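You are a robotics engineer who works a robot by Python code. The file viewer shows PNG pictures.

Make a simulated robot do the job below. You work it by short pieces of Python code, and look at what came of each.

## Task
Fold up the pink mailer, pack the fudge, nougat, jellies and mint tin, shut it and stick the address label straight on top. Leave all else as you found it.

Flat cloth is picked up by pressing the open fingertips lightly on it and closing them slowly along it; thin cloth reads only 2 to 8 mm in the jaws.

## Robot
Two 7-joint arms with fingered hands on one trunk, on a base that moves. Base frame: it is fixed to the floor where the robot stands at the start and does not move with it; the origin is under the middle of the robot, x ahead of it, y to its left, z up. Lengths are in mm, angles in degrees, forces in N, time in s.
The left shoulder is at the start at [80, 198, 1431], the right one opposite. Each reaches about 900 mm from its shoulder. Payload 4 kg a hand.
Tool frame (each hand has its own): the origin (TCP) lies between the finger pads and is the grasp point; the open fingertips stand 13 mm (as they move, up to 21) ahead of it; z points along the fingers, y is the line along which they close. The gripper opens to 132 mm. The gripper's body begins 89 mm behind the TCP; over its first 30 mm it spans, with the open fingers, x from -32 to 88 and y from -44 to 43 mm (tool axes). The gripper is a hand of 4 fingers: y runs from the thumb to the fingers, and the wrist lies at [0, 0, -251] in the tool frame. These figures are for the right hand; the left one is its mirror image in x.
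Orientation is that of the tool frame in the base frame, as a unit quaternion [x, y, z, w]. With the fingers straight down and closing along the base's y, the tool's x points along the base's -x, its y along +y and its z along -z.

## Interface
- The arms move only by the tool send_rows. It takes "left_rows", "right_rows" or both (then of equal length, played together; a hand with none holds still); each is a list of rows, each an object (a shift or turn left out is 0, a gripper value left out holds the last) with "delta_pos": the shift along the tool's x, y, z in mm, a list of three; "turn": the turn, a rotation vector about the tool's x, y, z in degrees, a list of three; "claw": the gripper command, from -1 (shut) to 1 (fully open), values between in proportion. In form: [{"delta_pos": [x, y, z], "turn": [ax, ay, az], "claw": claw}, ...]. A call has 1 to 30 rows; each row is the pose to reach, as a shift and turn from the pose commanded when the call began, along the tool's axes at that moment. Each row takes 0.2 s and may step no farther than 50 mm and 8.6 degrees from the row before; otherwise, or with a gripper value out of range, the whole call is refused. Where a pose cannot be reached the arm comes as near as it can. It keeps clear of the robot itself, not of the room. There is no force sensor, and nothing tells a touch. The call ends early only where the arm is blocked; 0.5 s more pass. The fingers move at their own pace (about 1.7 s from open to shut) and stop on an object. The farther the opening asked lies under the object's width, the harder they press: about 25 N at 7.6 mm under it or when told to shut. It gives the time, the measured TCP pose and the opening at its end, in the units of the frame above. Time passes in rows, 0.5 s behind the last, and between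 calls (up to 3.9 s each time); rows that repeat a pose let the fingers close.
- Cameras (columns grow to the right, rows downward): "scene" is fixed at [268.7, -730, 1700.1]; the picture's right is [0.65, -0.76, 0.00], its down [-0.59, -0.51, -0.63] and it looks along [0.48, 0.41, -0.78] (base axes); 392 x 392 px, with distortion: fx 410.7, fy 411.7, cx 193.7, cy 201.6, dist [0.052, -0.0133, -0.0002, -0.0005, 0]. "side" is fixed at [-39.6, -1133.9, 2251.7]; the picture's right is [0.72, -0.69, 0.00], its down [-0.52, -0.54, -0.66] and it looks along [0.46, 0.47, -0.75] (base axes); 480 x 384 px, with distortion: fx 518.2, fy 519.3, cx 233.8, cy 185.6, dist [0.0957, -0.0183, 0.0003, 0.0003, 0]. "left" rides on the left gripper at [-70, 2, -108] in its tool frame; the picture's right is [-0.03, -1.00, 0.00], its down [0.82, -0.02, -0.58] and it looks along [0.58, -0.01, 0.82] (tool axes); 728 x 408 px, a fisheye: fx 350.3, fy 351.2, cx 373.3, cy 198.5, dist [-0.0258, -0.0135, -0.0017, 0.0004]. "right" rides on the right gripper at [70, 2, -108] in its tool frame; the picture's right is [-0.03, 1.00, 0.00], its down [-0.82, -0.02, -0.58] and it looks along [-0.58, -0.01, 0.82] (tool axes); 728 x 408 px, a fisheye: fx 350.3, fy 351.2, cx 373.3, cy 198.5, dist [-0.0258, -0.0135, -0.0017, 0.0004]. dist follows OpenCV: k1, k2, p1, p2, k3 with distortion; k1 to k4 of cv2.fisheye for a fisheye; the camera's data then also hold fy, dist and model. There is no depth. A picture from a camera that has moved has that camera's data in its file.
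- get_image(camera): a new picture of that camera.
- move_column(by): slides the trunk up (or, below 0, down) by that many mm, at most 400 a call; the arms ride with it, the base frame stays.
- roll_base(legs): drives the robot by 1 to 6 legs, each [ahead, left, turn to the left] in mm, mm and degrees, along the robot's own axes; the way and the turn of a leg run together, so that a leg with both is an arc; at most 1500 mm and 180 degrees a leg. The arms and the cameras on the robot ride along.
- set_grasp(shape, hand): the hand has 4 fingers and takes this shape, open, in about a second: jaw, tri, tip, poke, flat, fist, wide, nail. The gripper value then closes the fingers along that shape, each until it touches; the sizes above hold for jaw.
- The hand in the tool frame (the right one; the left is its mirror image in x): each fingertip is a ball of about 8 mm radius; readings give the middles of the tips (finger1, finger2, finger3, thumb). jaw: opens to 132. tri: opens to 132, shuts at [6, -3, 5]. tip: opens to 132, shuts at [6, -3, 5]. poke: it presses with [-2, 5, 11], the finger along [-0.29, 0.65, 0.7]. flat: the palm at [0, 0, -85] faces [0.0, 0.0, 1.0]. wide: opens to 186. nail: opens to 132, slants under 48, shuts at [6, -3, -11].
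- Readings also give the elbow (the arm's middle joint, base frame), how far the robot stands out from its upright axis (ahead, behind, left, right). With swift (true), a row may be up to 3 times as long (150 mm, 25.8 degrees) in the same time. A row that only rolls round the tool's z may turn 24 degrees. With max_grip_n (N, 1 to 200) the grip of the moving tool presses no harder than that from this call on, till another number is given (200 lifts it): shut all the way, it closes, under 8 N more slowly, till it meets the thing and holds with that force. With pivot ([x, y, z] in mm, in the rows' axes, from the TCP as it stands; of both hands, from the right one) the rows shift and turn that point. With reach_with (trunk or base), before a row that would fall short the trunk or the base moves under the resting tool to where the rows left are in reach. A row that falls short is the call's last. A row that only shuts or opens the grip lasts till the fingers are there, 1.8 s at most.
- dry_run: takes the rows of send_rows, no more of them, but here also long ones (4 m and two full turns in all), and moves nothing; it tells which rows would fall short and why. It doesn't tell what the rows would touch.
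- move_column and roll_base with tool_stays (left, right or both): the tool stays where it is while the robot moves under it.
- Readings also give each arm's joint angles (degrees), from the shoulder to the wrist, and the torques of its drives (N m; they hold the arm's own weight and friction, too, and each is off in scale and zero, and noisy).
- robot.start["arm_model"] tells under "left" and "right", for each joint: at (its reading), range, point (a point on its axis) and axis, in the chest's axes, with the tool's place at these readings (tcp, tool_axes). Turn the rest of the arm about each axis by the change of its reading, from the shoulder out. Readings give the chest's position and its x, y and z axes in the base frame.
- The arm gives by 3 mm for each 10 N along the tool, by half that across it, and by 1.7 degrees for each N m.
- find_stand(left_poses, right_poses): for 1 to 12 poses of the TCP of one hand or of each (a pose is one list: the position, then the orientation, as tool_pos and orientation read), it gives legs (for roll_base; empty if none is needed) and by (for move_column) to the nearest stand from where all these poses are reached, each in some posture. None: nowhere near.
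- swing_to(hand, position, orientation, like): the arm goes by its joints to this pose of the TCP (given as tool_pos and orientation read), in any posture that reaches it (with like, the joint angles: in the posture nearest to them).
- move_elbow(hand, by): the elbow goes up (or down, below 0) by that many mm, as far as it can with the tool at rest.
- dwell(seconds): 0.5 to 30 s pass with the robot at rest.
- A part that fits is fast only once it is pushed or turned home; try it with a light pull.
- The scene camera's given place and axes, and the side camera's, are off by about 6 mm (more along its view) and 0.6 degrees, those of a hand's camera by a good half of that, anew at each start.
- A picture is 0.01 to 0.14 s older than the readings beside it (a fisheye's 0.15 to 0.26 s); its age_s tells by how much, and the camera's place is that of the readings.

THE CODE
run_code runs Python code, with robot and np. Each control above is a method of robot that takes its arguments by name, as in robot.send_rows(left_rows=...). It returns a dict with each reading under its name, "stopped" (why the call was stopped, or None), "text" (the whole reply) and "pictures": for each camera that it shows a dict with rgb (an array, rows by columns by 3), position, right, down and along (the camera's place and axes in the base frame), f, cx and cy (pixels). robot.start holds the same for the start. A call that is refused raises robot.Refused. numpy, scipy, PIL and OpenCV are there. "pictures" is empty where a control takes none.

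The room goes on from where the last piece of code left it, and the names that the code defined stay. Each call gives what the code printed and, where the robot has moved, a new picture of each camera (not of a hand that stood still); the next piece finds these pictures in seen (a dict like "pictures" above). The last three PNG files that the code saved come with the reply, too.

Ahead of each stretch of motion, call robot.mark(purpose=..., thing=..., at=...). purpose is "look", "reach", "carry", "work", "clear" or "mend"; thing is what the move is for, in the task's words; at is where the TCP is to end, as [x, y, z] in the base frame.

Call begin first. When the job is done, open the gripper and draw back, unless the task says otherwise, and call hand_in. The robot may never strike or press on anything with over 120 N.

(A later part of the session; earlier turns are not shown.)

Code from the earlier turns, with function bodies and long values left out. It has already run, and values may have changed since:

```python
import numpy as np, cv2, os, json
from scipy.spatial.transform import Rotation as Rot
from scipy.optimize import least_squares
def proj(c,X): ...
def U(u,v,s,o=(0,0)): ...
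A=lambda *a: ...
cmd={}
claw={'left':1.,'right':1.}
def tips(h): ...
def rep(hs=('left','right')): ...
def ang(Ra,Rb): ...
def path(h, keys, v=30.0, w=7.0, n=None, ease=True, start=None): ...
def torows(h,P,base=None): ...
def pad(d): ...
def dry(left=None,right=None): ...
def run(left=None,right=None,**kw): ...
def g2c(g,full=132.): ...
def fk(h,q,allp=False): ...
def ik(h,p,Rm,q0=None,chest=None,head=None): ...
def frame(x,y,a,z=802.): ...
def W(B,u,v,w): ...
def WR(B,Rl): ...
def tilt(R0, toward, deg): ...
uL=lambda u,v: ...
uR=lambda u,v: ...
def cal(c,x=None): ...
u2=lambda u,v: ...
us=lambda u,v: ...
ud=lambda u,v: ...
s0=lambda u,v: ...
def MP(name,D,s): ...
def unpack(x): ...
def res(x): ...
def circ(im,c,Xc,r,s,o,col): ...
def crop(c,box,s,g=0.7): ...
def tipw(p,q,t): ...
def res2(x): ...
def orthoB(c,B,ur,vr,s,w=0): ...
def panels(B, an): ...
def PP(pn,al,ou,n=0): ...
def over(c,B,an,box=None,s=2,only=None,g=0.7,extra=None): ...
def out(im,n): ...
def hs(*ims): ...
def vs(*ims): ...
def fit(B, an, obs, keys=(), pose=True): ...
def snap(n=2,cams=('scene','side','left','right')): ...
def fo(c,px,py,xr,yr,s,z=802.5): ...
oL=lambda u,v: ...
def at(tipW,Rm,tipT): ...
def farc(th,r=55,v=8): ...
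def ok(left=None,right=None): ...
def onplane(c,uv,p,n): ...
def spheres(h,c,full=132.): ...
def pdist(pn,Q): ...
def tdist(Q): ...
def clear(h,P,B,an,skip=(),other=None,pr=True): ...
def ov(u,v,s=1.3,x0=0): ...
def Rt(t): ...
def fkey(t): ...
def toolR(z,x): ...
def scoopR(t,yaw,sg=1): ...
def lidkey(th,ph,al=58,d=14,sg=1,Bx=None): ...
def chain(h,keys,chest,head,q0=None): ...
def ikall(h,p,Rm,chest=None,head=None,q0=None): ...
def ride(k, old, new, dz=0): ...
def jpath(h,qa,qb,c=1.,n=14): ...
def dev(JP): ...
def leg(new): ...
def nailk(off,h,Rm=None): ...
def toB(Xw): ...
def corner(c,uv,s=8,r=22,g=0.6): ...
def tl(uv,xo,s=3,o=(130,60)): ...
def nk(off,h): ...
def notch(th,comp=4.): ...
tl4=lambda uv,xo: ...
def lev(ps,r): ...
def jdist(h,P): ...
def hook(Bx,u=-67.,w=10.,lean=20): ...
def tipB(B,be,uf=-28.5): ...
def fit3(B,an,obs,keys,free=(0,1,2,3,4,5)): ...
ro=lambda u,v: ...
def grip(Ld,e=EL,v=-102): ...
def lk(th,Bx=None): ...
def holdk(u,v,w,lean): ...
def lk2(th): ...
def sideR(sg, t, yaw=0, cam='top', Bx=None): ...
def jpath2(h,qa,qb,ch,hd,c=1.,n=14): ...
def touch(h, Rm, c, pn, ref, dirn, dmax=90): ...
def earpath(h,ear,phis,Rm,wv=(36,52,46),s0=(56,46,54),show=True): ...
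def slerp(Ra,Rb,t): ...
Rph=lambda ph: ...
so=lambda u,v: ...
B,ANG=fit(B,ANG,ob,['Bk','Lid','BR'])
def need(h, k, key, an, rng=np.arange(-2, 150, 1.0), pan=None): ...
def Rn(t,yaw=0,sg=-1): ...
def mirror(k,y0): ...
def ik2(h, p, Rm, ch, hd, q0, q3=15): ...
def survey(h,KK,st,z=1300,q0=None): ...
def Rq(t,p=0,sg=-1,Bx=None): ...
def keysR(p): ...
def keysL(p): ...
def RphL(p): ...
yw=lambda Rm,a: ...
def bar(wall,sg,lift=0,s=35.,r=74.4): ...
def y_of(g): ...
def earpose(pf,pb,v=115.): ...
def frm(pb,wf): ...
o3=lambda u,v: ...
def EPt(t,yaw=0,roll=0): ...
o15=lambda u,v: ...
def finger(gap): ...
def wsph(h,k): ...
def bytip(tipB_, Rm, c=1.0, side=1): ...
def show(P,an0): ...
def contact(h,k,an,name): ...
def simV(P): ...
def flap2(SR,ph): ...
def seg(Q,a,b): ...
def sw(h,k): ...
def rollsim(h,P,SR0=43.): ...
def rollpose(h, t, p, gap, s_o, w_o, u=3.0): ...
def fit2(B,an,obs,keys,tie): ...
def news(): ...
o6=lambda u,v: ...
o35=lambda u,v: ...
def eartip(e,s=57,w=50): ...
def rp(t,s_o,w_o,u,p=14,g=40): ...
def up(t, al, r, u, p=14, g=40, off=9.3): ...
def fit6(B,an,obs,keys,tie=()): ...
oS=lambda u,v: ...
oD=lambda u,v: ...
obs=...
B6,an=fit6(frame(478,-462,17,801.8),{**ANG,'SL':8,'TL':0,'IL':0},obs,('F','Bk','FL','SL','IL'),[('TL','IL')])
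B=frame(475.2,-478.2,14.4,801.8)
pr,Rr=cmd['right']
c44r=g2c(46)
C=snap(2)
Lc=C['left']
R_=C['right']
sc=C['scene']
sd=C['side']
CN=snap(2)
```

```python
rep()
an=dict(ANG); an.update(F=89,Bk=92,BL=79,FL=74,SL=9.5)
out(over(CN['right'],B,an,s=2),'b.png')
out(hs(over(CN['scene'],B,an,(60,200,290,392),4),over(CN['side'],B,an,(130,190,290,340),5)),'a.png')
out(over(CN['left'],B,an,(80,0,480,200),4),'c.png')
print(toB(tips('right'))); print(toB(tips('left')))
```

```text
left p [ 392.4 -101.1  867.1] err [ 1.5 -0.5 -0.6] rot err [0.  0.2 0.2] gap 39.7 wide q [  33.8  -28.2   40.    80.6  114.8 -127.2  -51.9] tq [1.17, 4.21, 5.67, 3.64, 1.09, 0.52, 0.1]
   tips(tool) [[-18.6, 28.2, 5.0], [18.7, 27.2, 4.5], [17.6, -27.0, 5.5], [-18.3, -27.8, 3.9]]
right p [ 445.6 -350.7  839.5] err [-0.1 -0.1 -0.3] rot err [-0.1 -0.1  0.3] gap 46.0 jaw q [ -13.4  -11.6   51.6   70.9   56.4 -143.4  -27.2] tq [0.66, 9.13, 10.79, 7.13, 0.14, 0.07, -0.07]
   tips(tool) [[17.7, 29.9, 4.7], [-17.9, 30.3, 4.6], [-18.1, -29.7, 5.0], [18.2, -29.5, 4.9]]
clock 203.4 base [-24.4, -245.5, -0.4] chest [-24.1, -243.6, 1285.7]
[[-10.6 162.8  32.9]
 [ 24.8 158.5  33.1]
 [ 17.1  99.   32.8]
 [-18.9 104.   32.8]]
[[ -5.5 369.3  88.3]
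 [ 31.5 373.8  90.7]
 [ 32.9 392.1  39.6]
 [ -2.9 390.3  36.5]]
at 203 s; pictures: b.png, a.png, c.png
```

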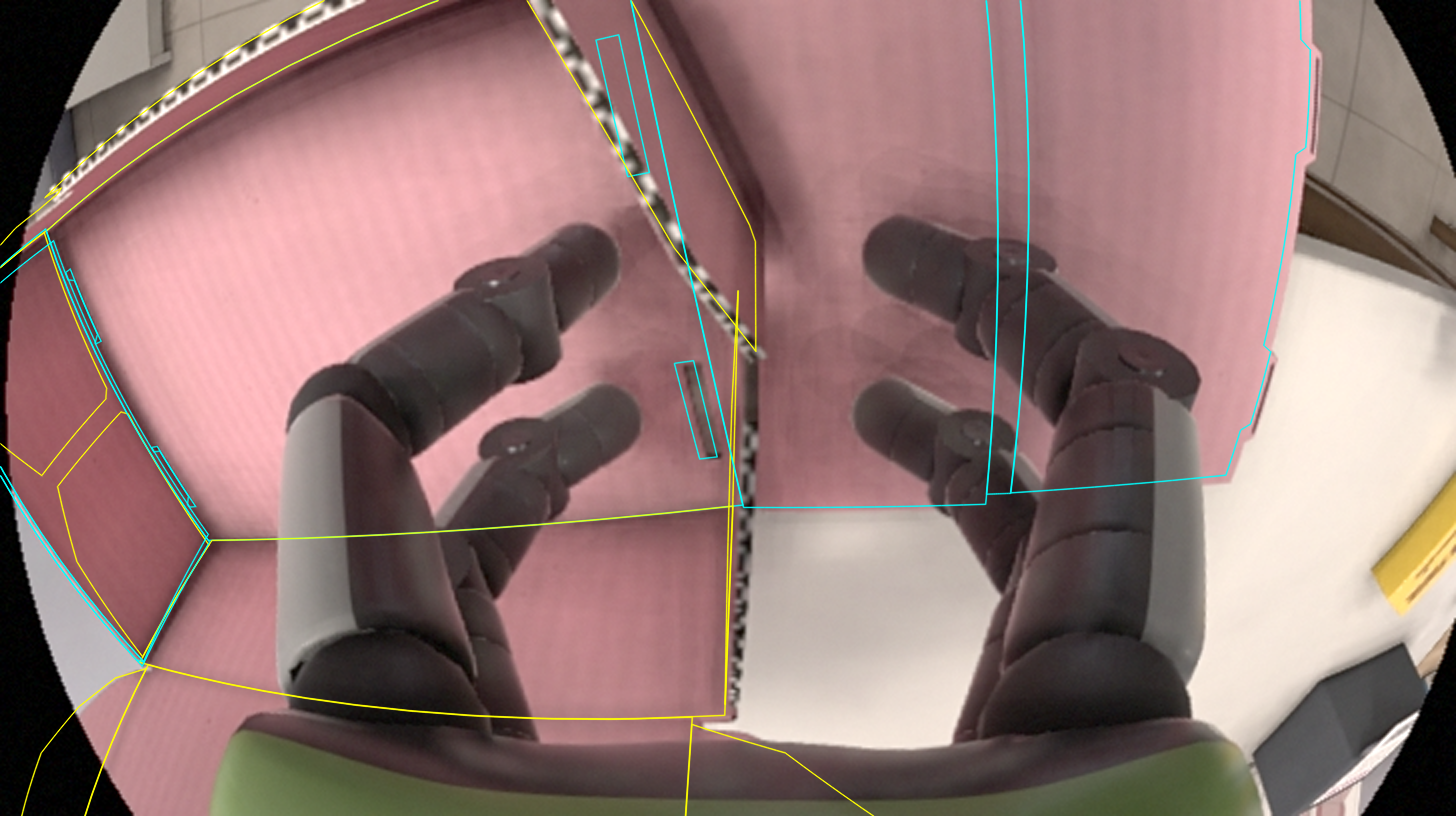

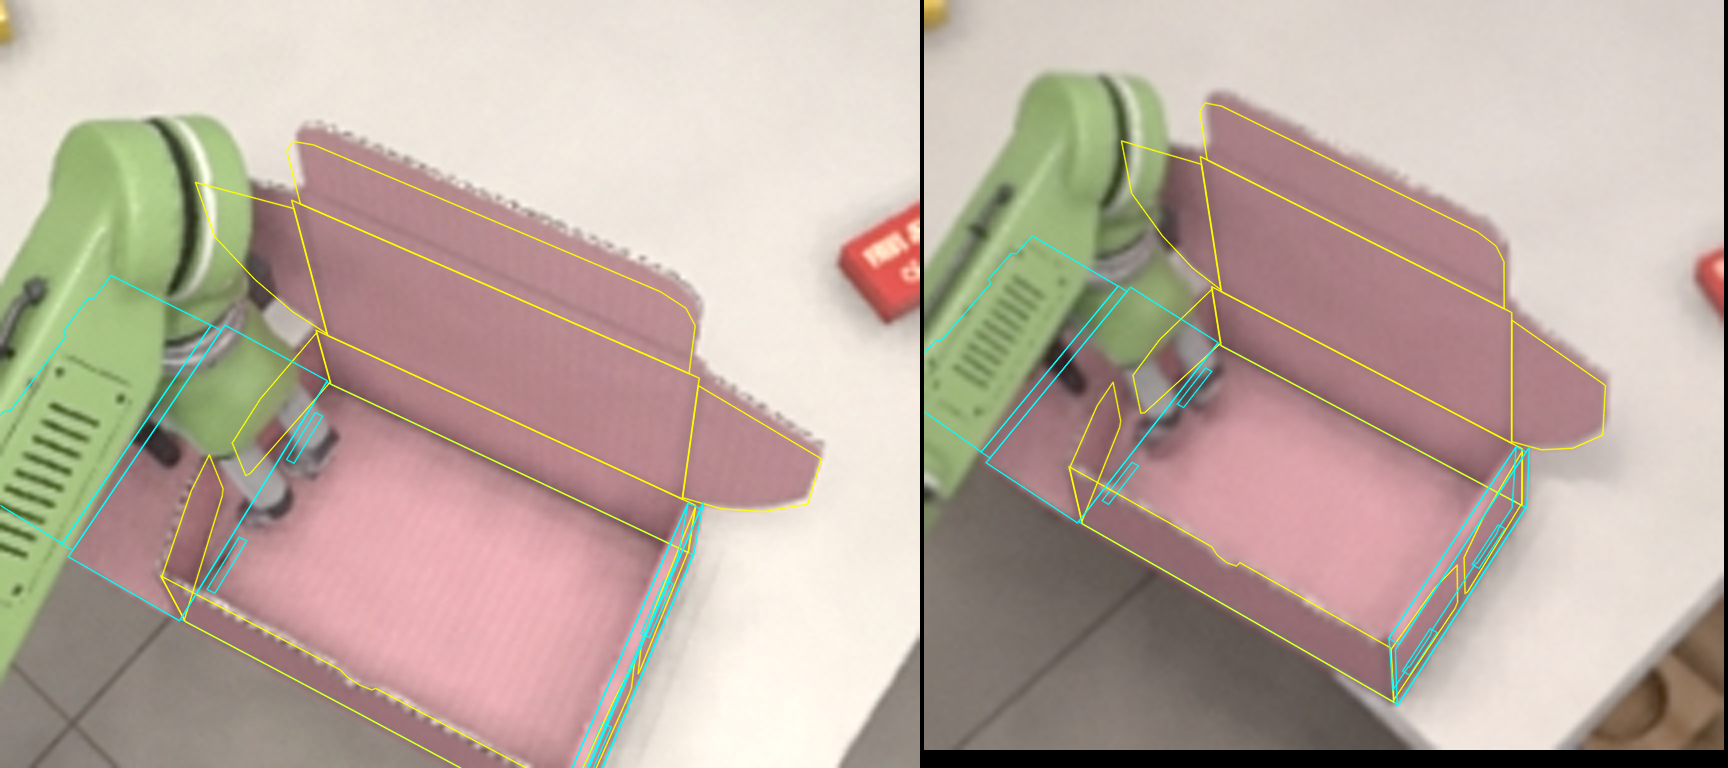

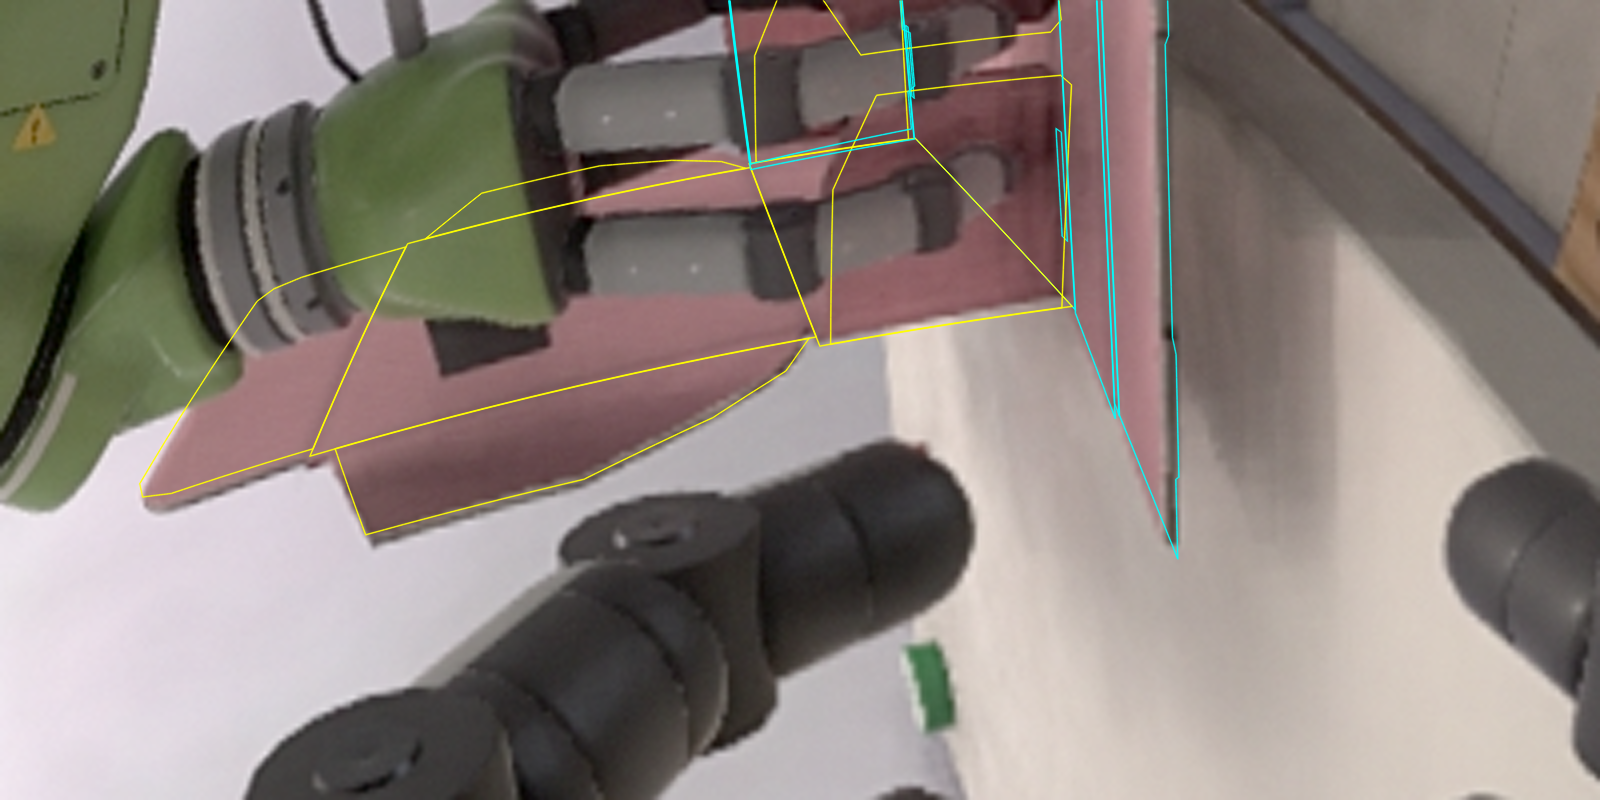

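```python
ANG.update(F=88.5,Bk=91,BL=77,FL=73,SL=10)
u0=-36
KL=[up(80,10,190,u0,off=25),up(84,8,160,u0,off=30),up(84,8,121,u0,off=30)]
PL=path('left',KL,v=30,w=5)
clear('left',PL,B,ANG); print(ok(left=PL)); print([np.round(toB(k[0])) for k in KL])
KR=[(W(B,4,118,43),Rq(10,10),claw['right'])]
PR=path('right',KR,v=5,w=4)
clear('right',PR,B,ANG); print(ok(right=PR))
KL2=[up(84,14,121,u0,off=17),up(81,27,120,u0+3,off=11),up(75,41,119,-15),up(69,54,118,1)]
P2=path('left',KL2,v=15,w=4,start=KL[-1])
clear('left',P2,B,ANG,skip=('SL','TL','IL'),other=[(KR[0][0],KR[0][1],-1)])
print([need('left',k,'SL',ANG,np.arange(0,90,1.),pan=('SL','TL','IL')) for k in P2])
an=dict(ANG,BL=90,FL=90)
for a in (45,50,55,60,65):
    print(a,clear('right',[(KR[0][0],KR[0][1],g2c(g)) for g in (2,12,20,28)],B,dict(an,SL=a),skip=('BL','FL'),pr=False))
```

```text
left table:29 table:19 table:23 table:28 table:28 table:22 table:17 IL:13
every row is in reach
[array([-36., 315., -20.]), array([-36., 293., -36.]), array([-36., 254., -41.])]
right DL:13 FL:12 FL:9 FL:6 FL:4
every row is in reach
left table:14 table:14 table:17 table:14 table:11 table:7 table:6 table:14 table:21 table:27 table:30
[(np.float64(5.0), 'IL', -60, 74), (np.float64(9.0), 'IL', -60, 74), (np.float64(14.0), 'IL', -60, 74), (np.float64(20.0), 'IL', -59, 73), (np.float64(25.0), 'IL', -57, 73), (np.float64(31.0), 'IL', -53, 73), (np.float64(36.0), 'IL', -45, 72), (np.float64(42.0), 'IL', -29, 40), (np.float64(48.0), 'IL', -22, 40), (np.float64(52.0), 'IL', -17, 39), (np.float64(54.0), 'IL', -15, 39)]
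45 ['SL:11', 'SL:8', 'SL:5', 'SL:3']
50 ['SL:8', 'SL:4', 'SL:2', 'SL:-1']
55 ['SL:5', 'SL:1', 'SL:-2', 'SL:-5']
60 ['SL:1', 'SL:-2', 'SL:-5', 'SL:-9']
65 ['SL:-2', 'SL:-6', 'SL:-9', 'SL:-9']
at 203 s; pictures: scene, side
```

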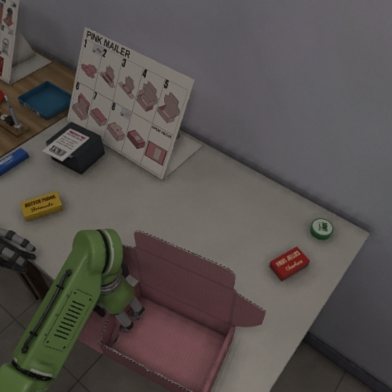

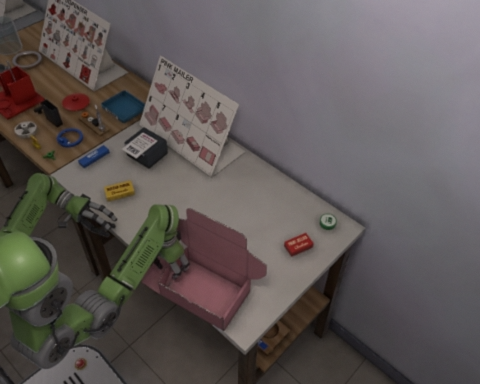

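```python
KR=[(W(B,4,117,43),Rq(10,10),claw['right'])]
PR=path('right',KR,n=8)
PR=[(p,R_,-1.) for p,R_,c in PR]
PL=path('left',KL,n=10)
robot.mark(purpose='reach',thing='left side flap and ears of the pink mailer',at=KL[-1][0].tolist())
run(left=PL,right=PR,max_grip_n=25); rep()
C=snap(2)
an=dict(ANG,BL=88,FL=88)
out(over(C['right'],B,an,s=2),'b.png')
out(hs(over(C['scene'],B,an,(20,200,290,392),3.5),over(C['side'],B,an,(90,190,290,340),4.5)),'a.png')
out(over(C['left'],B,an,s=2),'c.png')
```

```text
left p [ 378.3 -242.4  762.8] err [ 1.2 -1.3  2. ] rot err [0.1 0.1 0.2] gap 39.7 wide q [  7.4 -24.3  18.7  67.8 117.9 -80.9 -96.1] tq [1.09, 2.44, 3.71, 3.17, 1.01, -0.09, 0.16]
   tips(tool) [[-18.6, 28.2, 5.0], [18.7, 27.2, 4.5], [17.6, -27.0, 5.5], [-18.3, -27.8, 3.9]]
right p [ 449.1 -364.7  845.2] err [-0.9 -0.8  0.4] rot err [-0.  0.  0.] gap 0.6 jaw q [  -4.3  -16.6   47.4   82.9   60.8 -133.   -46.5] tq [0.39, 7.59, 10.36, 7.17, 0.43, 0.35, -0.11]
   tips(tool) [[17.9, 7.5, 4.1], [-17.8, 10.2, 3.8], [-17.5, -3.1, 3.5], [17.6, -5.3, 4.0]]
clock 206.5 base [-24.3, -245.6, -0.4] chest [-23.8, -245.0, 1285.3]
at 207 s; pictures: scene, right, left, side, b.png, a.png, c.png
```

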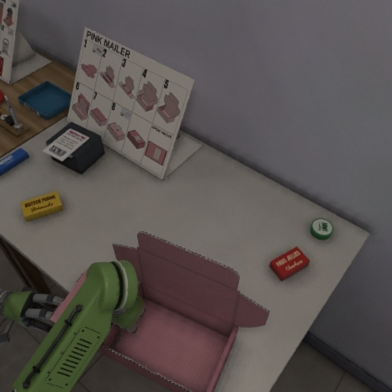

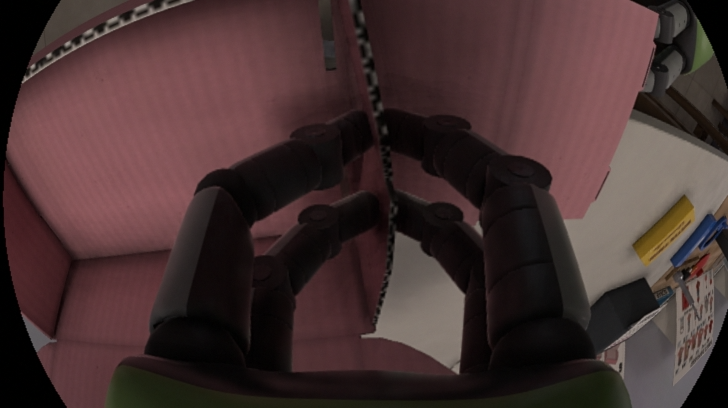

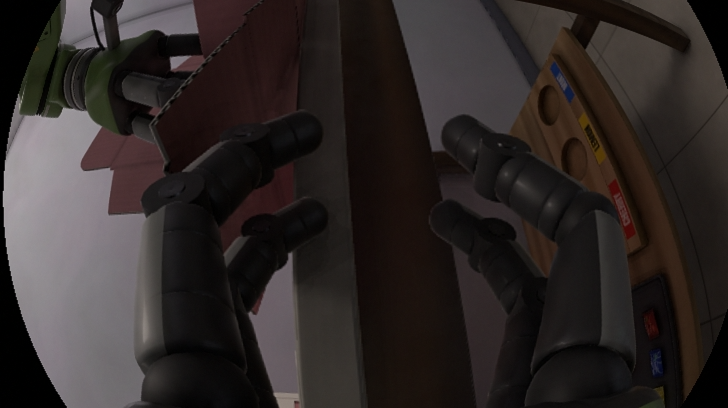

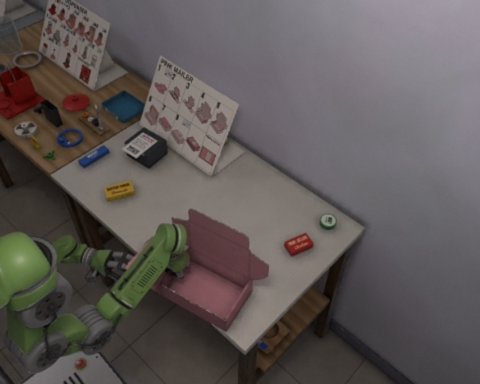

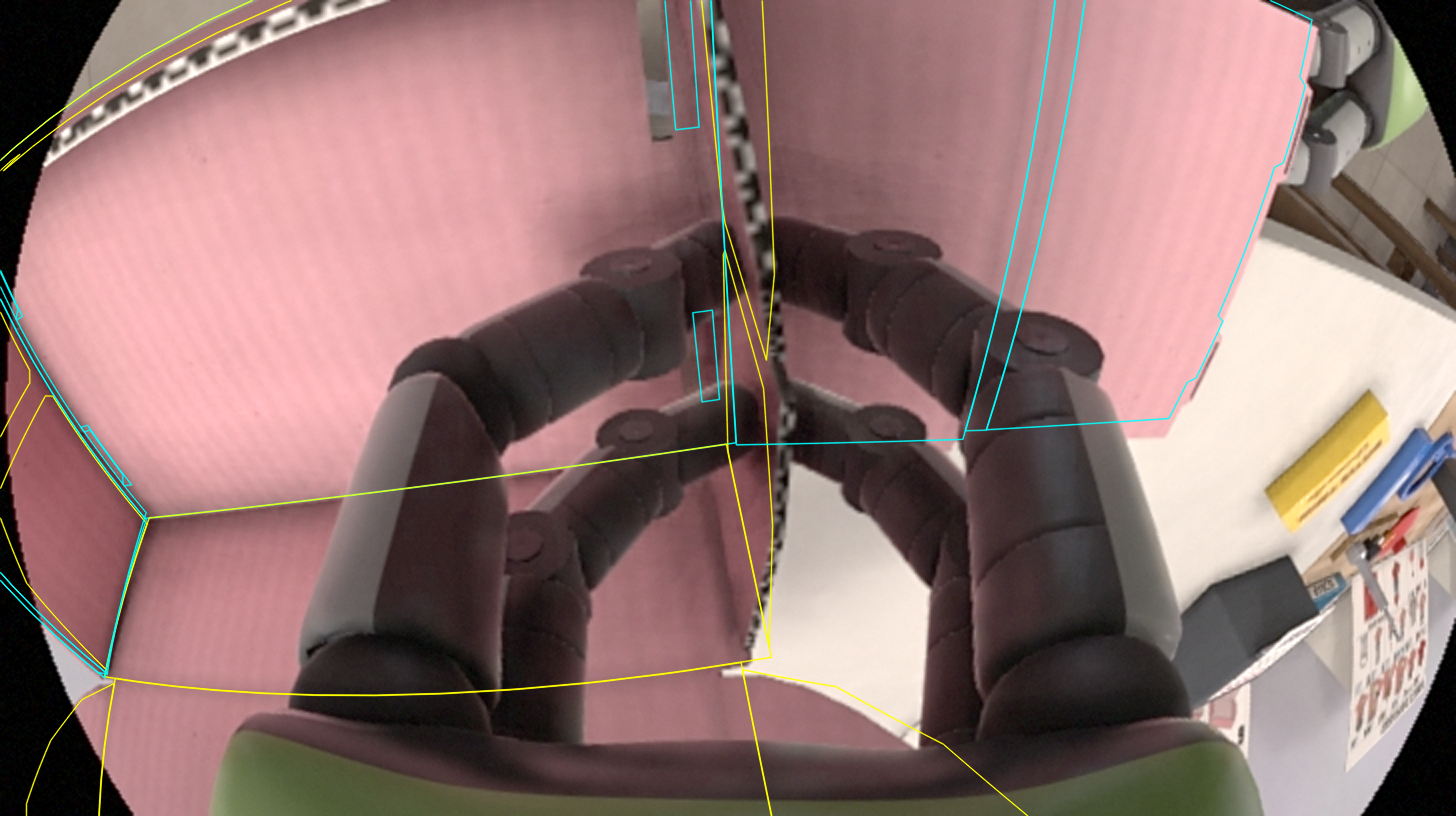

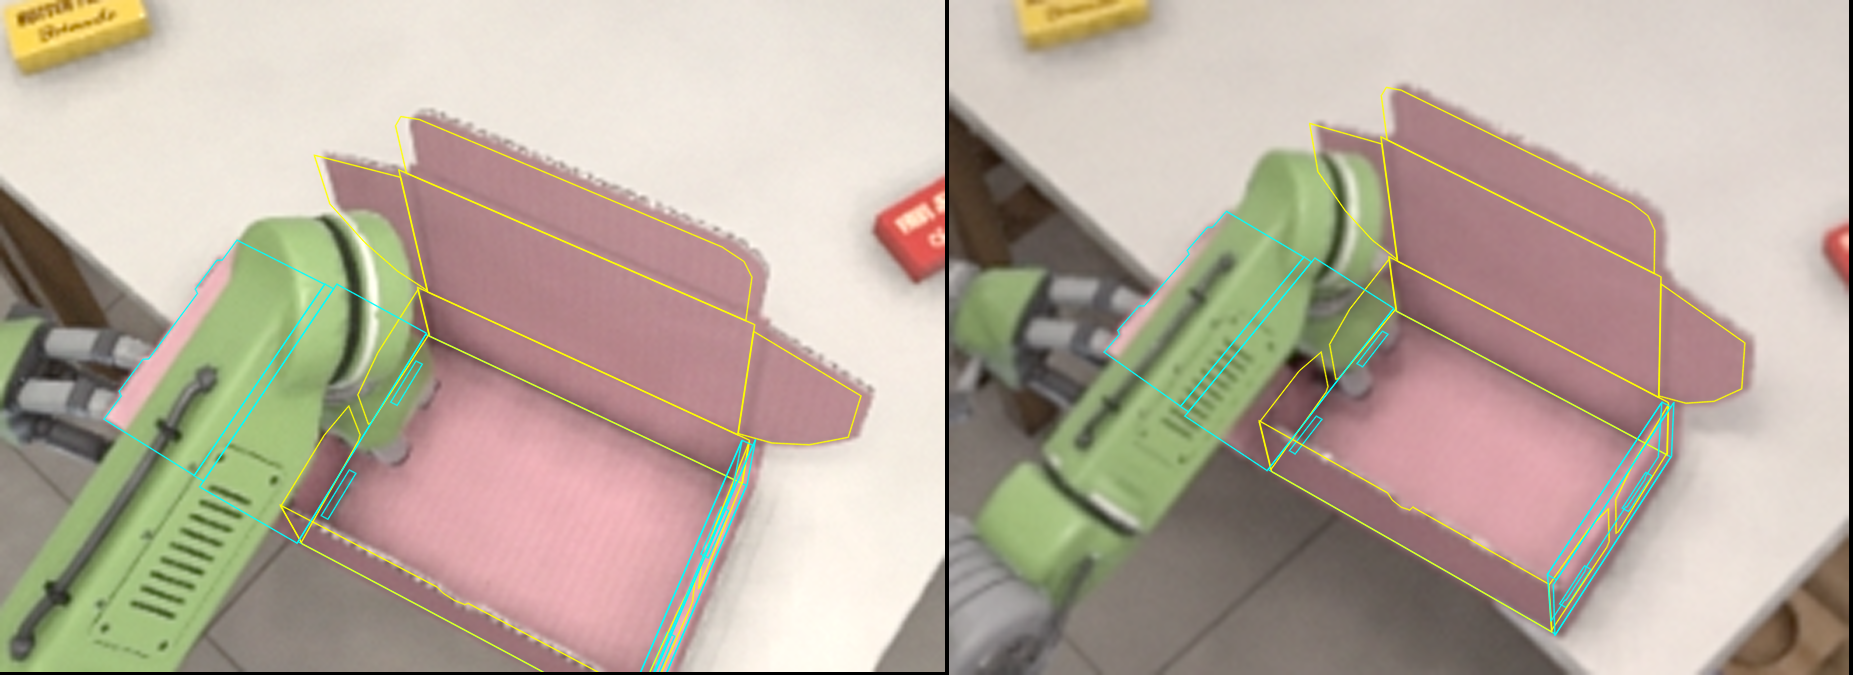

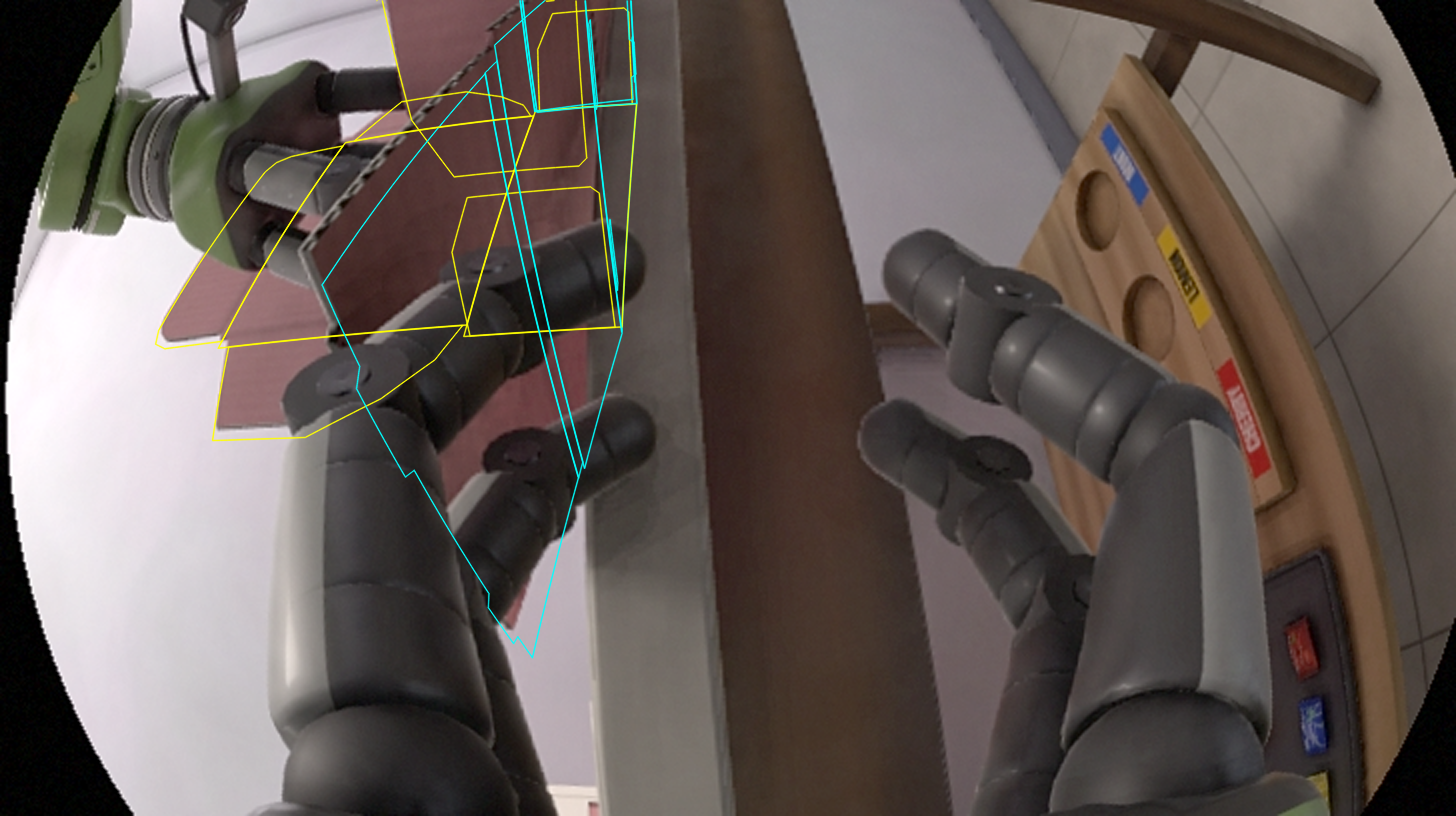

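```python
o2=lambda u,v: U(u,v,2)
sc=lambda u,v: U(u,v,3.5,(20,200)); sd=lambda u,v: U(u-949,v,4.5,(90,190))
obs=[(C['right'],o2(651,139),'base',109,-25),(C['right'],o2(748,662),'Bk',115,71.5),(C['right'],o2(1165,437),'IL',71,69),
     (C['right'],o2(138,520),'base',-110,76.5),(C['right'],o2(1320,28),'IL',-71,69),(C['right'],o2(722,673),'Lid',107.5,1),
     (C['right'],o2(783,385),'FL',53,72),(C['right'],o2(788,420),'BL',65,47),
     (C['scene'],sc(872,390),'DR',121,61.5),(C['scene'],sc(325,155),'DL',121,61.5),(C['side'],sd(1753,342),'DR',121,61.5),
     (C['left'],o2(303,250),'IL',-28,72),(C['left'],o2(513,627),'IL',71,69)]
B2,an=fit(B,dict(ANG,BL=85,FL=85),obs,keys=('Bk','SL','BL','FL','Lid'))
out(over(C['right'],B2,an,s=2),'b.png')
out(hs(over(C['scene'],B2,an,(20,200,290,392),3.5),over(C['side'],B2,an,(90,190,290,340),4.5)),'a.png')
print((tips('right')-B2[0])@B2[1])
```

```text
fit [ 478.7 -483.    14.9] {'Bk': 102.2, 'SL': 13.6, 'BL': 74.9, 'FL': 81.3, 'Lid': -19.1} res [  1.3  14.7   2.2   7.5   0.5  15.8  13.2  15.6   0.4   0.2   0.7 103.4   6.3]
[[-15.  130.7  37.7]
 [ 20.1 132.   44.5]
 [ 19.6 118.8  42.4]
 [-14.9 118.1  35.6]]
at 207 s; pictures: b.png, a.png
```

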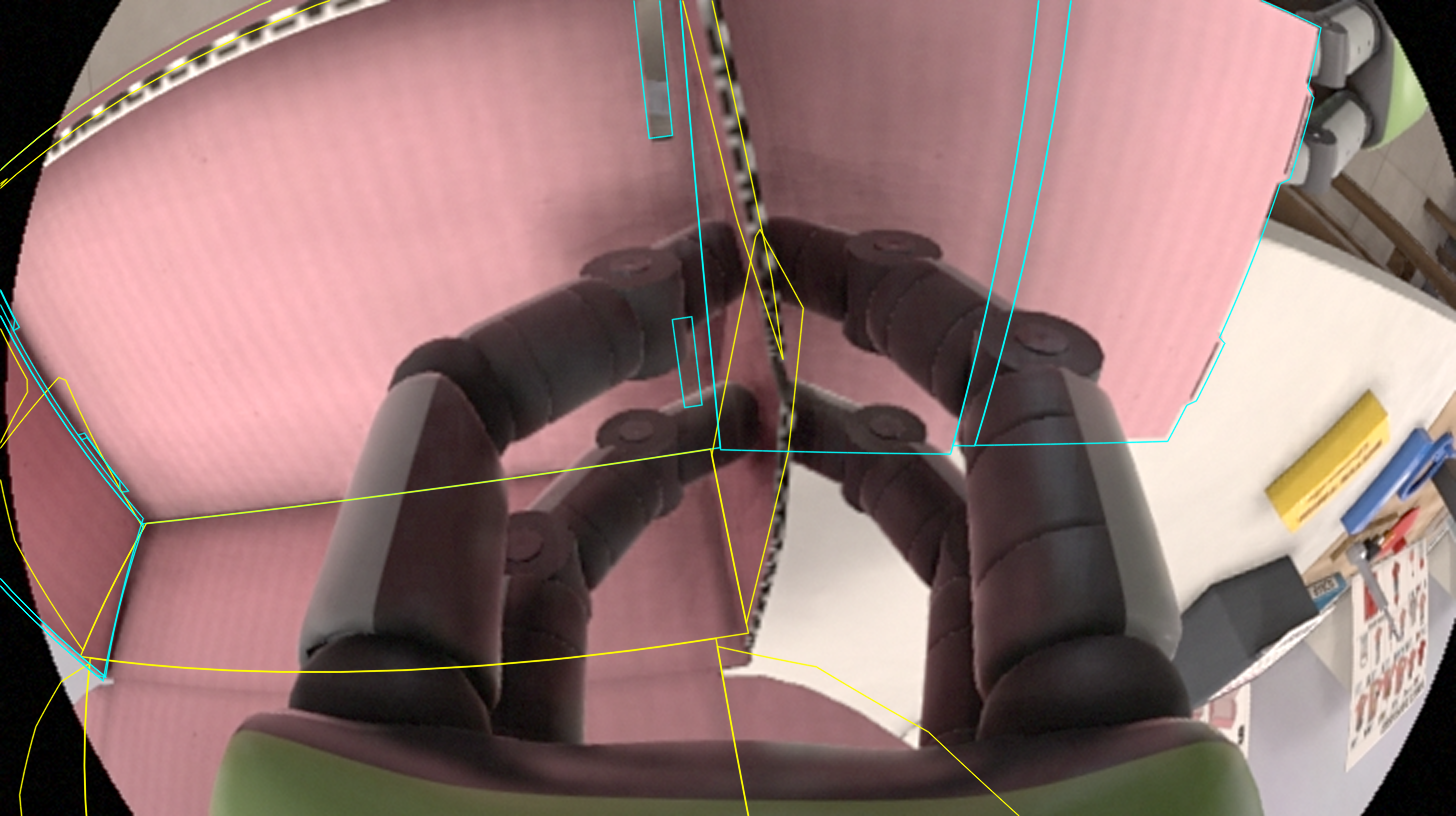

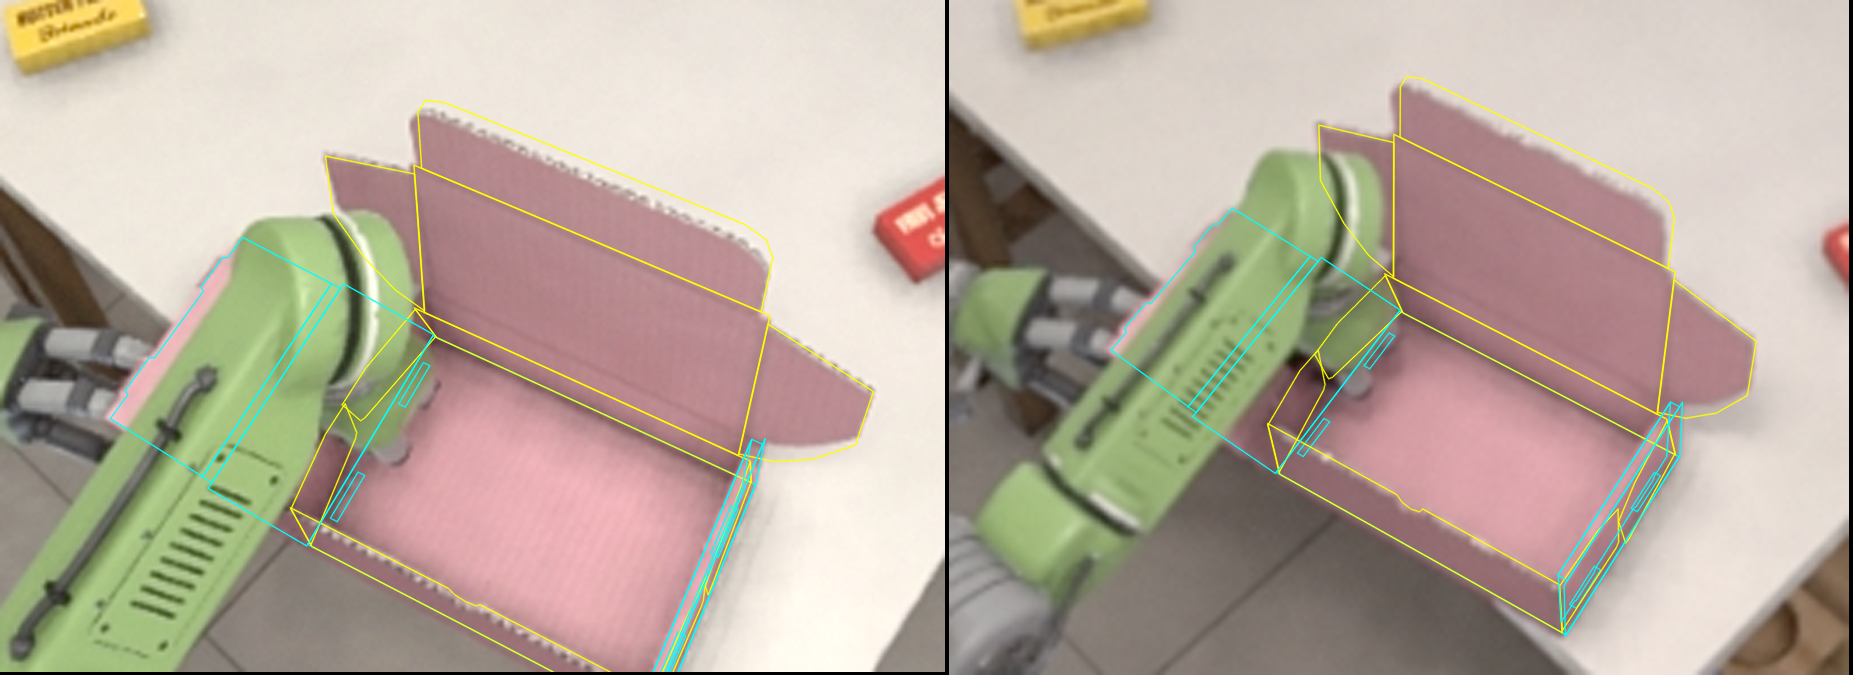

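```python
B=frame(478.5,-483,14.9,801.8); ANG.update(BL=81,FL=82,SL=13.5)
p,Rm=cmd['right']
KR=[(p+B[1]@A(0,-2,-3),Rm,-1.),(p+B[1]@A(0,-9.5,-3.5),Rm,-1.)]
PR=path('right',KR,n=4)
KL=[up(84,14,121,-38,off=20)]
PL=path('left',KL,n=4)
clear('left',PL,B,ANG)
robot.mark(purpose='work',thing='left ears of the pink mailer: fold square',at=KR[-1][0].tolist())
run(left=PL,right=PR); rep()
C=snap(2)
an=dict(ANG,BL=90,FL=90,SL=18)
out(over(C['right'],B,an,s=2),'b.png')
out(hs(over(C['scene'],B,an,(20,200,290,392),3.5),over(C['side'],B,an,(90,190,290,340),4.5)),'a.png')
print((tips('right')-B[0])@B[1])
```

```text
left table:14 IL:13 IL:6 IL:2
left p [ 377.2 -248.8  785.3] err [0.3 0.1 1.8] rot err [0.2 0.2 0.1] gap 39.7 wide q [  4.9 -28.4  21.3  73.3 116.1 -77.  -93.1] tq [0.78, 2.39, 3.38, 3.58, 1.1, 0.0, 0.08]
   tips(tool) [[-18.6, 28.2, 5.0], [18.7, 27.2, 4.5], [17.6, -27.0, 5.5], [-18.3, -27.8, 3.9]]
right p [ 451.  -373.1  844.5] err [-1.4 -0.   3.2] rot err [ 0.  -0.2  0. ] gap 1.1 jaw q [  -2.8  -16.    47.    82.5   60.9 -132.7  -48.1] tq [1.45, 6.84, 8.38, 4.93, -0.1, -0.11, -0.08]
   tips(tool) [[17.9, 7.5, 4.1], [-17.8, 10.2, 3.8], [-17.5, -3.1, 3.5], [19.0, -3.8, 3.1]]
clock 207.8 base [-24.4, -245.5, -0.4] chest [-25.4, -244.1, 1286.0]
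[[-15.1 122.   36.9]
 [ 20.  123.3  43.9]
 [ 19.5 110.1  41.8]
 [-16.5 110.8  35.7]]
at 208 s; pictures: scene, right, left, side, b.png, a.png
```

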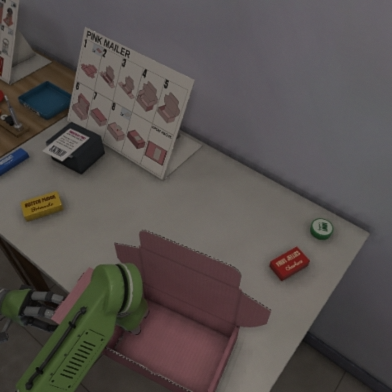

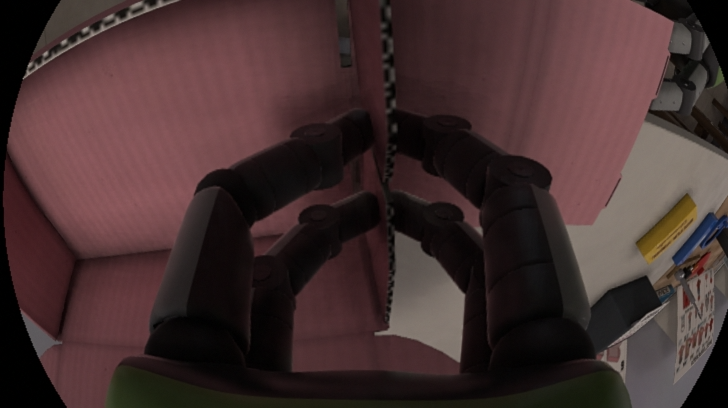

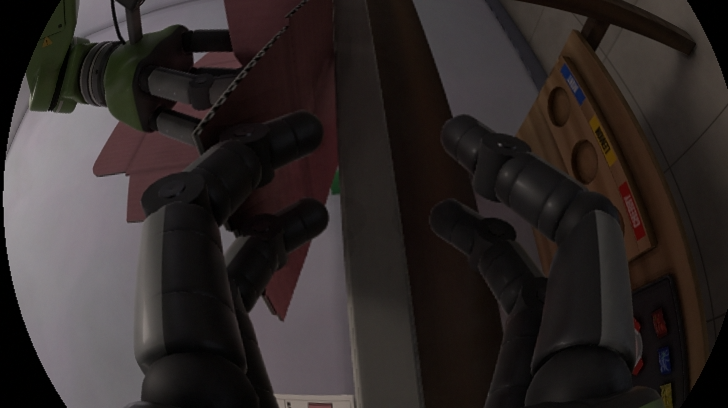

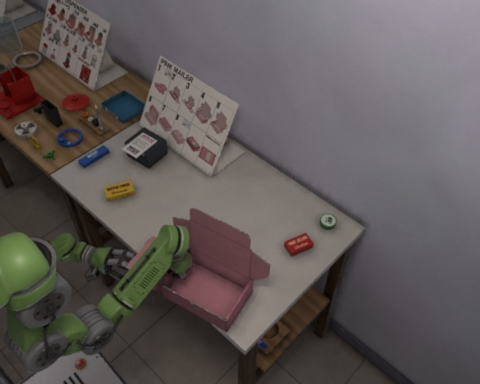

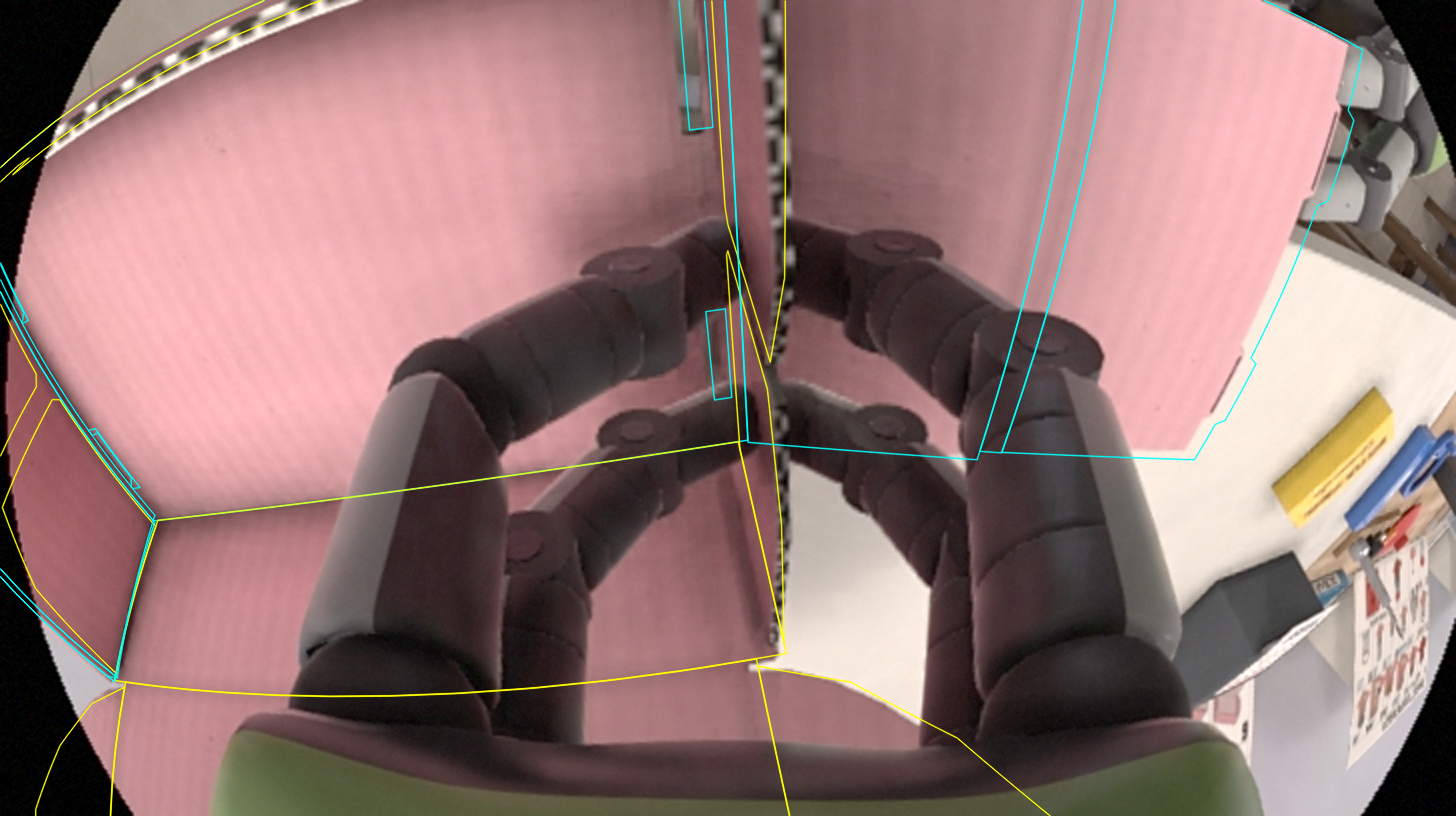

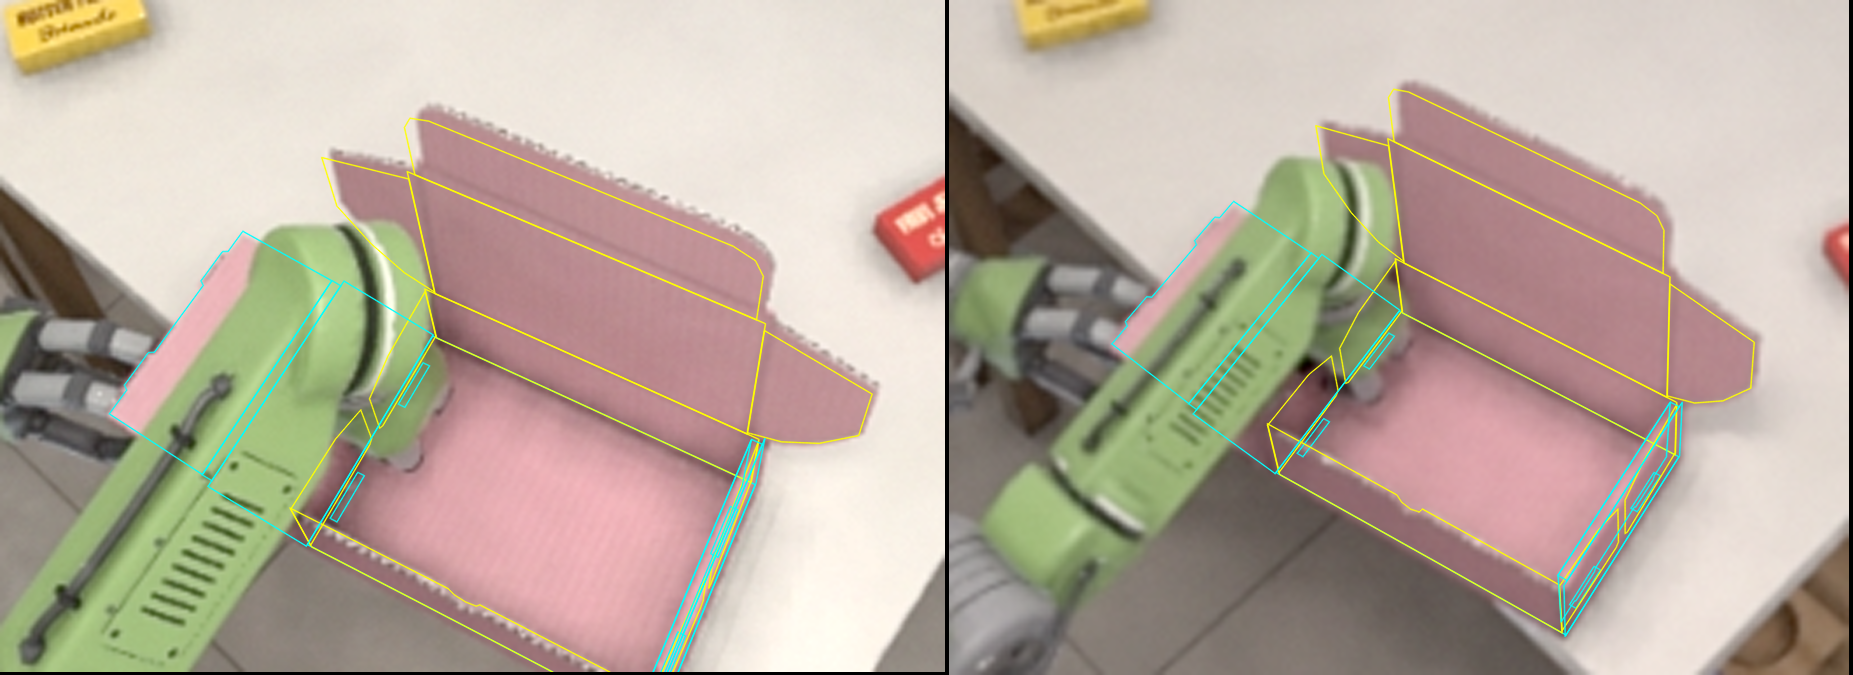

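```python
B=frame(479.2,-484,14.9,801.8); ANG.update(BL=89,FL=89,SL=15,Bk=89)
p,Rm=cmd['right']
PR=path('right',[(p+B[1]@A(0,-2,0.5),Rm,-1.)],n=2)
KL2=[up(82,27,120,-38,off=11),up(76,40,119,-22),up(69,55,118,1)]
PL=path('left',KL2,v=15,w=4)
clear('left',PL,B,ANG,skip=('SL','TL','IL'),other=PR); print(ok(left=PL))
robot.mark(purpose='work',thing='left side flap of the pink mailer: fold up',at=KL2[-1][0].tolist())
run(left=PL,right=PR); rep()
C=snap(2)
an=dict(ANG,BL=90,FL=90,SL=55)
out(over(C['right'],B,an,s=2),'b.png')
out(hs(over(C['scene'],B,an,(20,200,290,392),3.5),over(C['side'],B,an,(90,190,290,340),4.5)),'a.png')
out(over(C['left'],B,an,s=2),'c.png')
print((tips('right')-B[0])@B[1])
```

```text
left table:18 table:16 table:14 table:11 table:8 table:15 table:21 table:28 table:31
every row is in reach
left p [ 425.6 -277.8  870. ] err [-0.1  1.1  1. ] rot err [-0.2 -0.2  0.1] gap 39.9 wide q [ -5.9 -35.6  38.9  88.4  83.  -67.2 -61.1] tq [0.53, 3.73, 5.7, 4.94, 1.08, 0.64, 0.18]
   tips(tool) [[-17.9, 27.3, 5.3], [18.7, 27.2, 4.5], [17.6, -27.0, 5.5], [-18.3, -27.8, 3.9]]
right p [ 452.8 -374.1  844.6] err [-0.1  0.9  2.8] rot err [-0.1 -0.2 -0. ] gap 1.1 jaw q [  -2.5  -16.    47.    82.5   61.  -132.8  -48.4] tq [1.1, 6.14, 8.14, 5.14, -0.1, -0.04, -0.04]
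   tips(tool) [[17.9, 7.5, 4.1], [-17.8, 10.2, 3.8], [-17.5, -3.1, 3.5], [19.0, -3.8, 3.1]]
clock 209.9 base [-24.4, -245.5, -0.4] chest [-25.0, -244.1, 1285.9]
[[-14.1 121.8  37. ]
 [ 21.  123.   44. ]
 [ 20.6 109.9  41.9]
 [-15.4 110.5  35.8]]
at 210 s; pictures: scene, left, side, b.png, a.png, c.png
```

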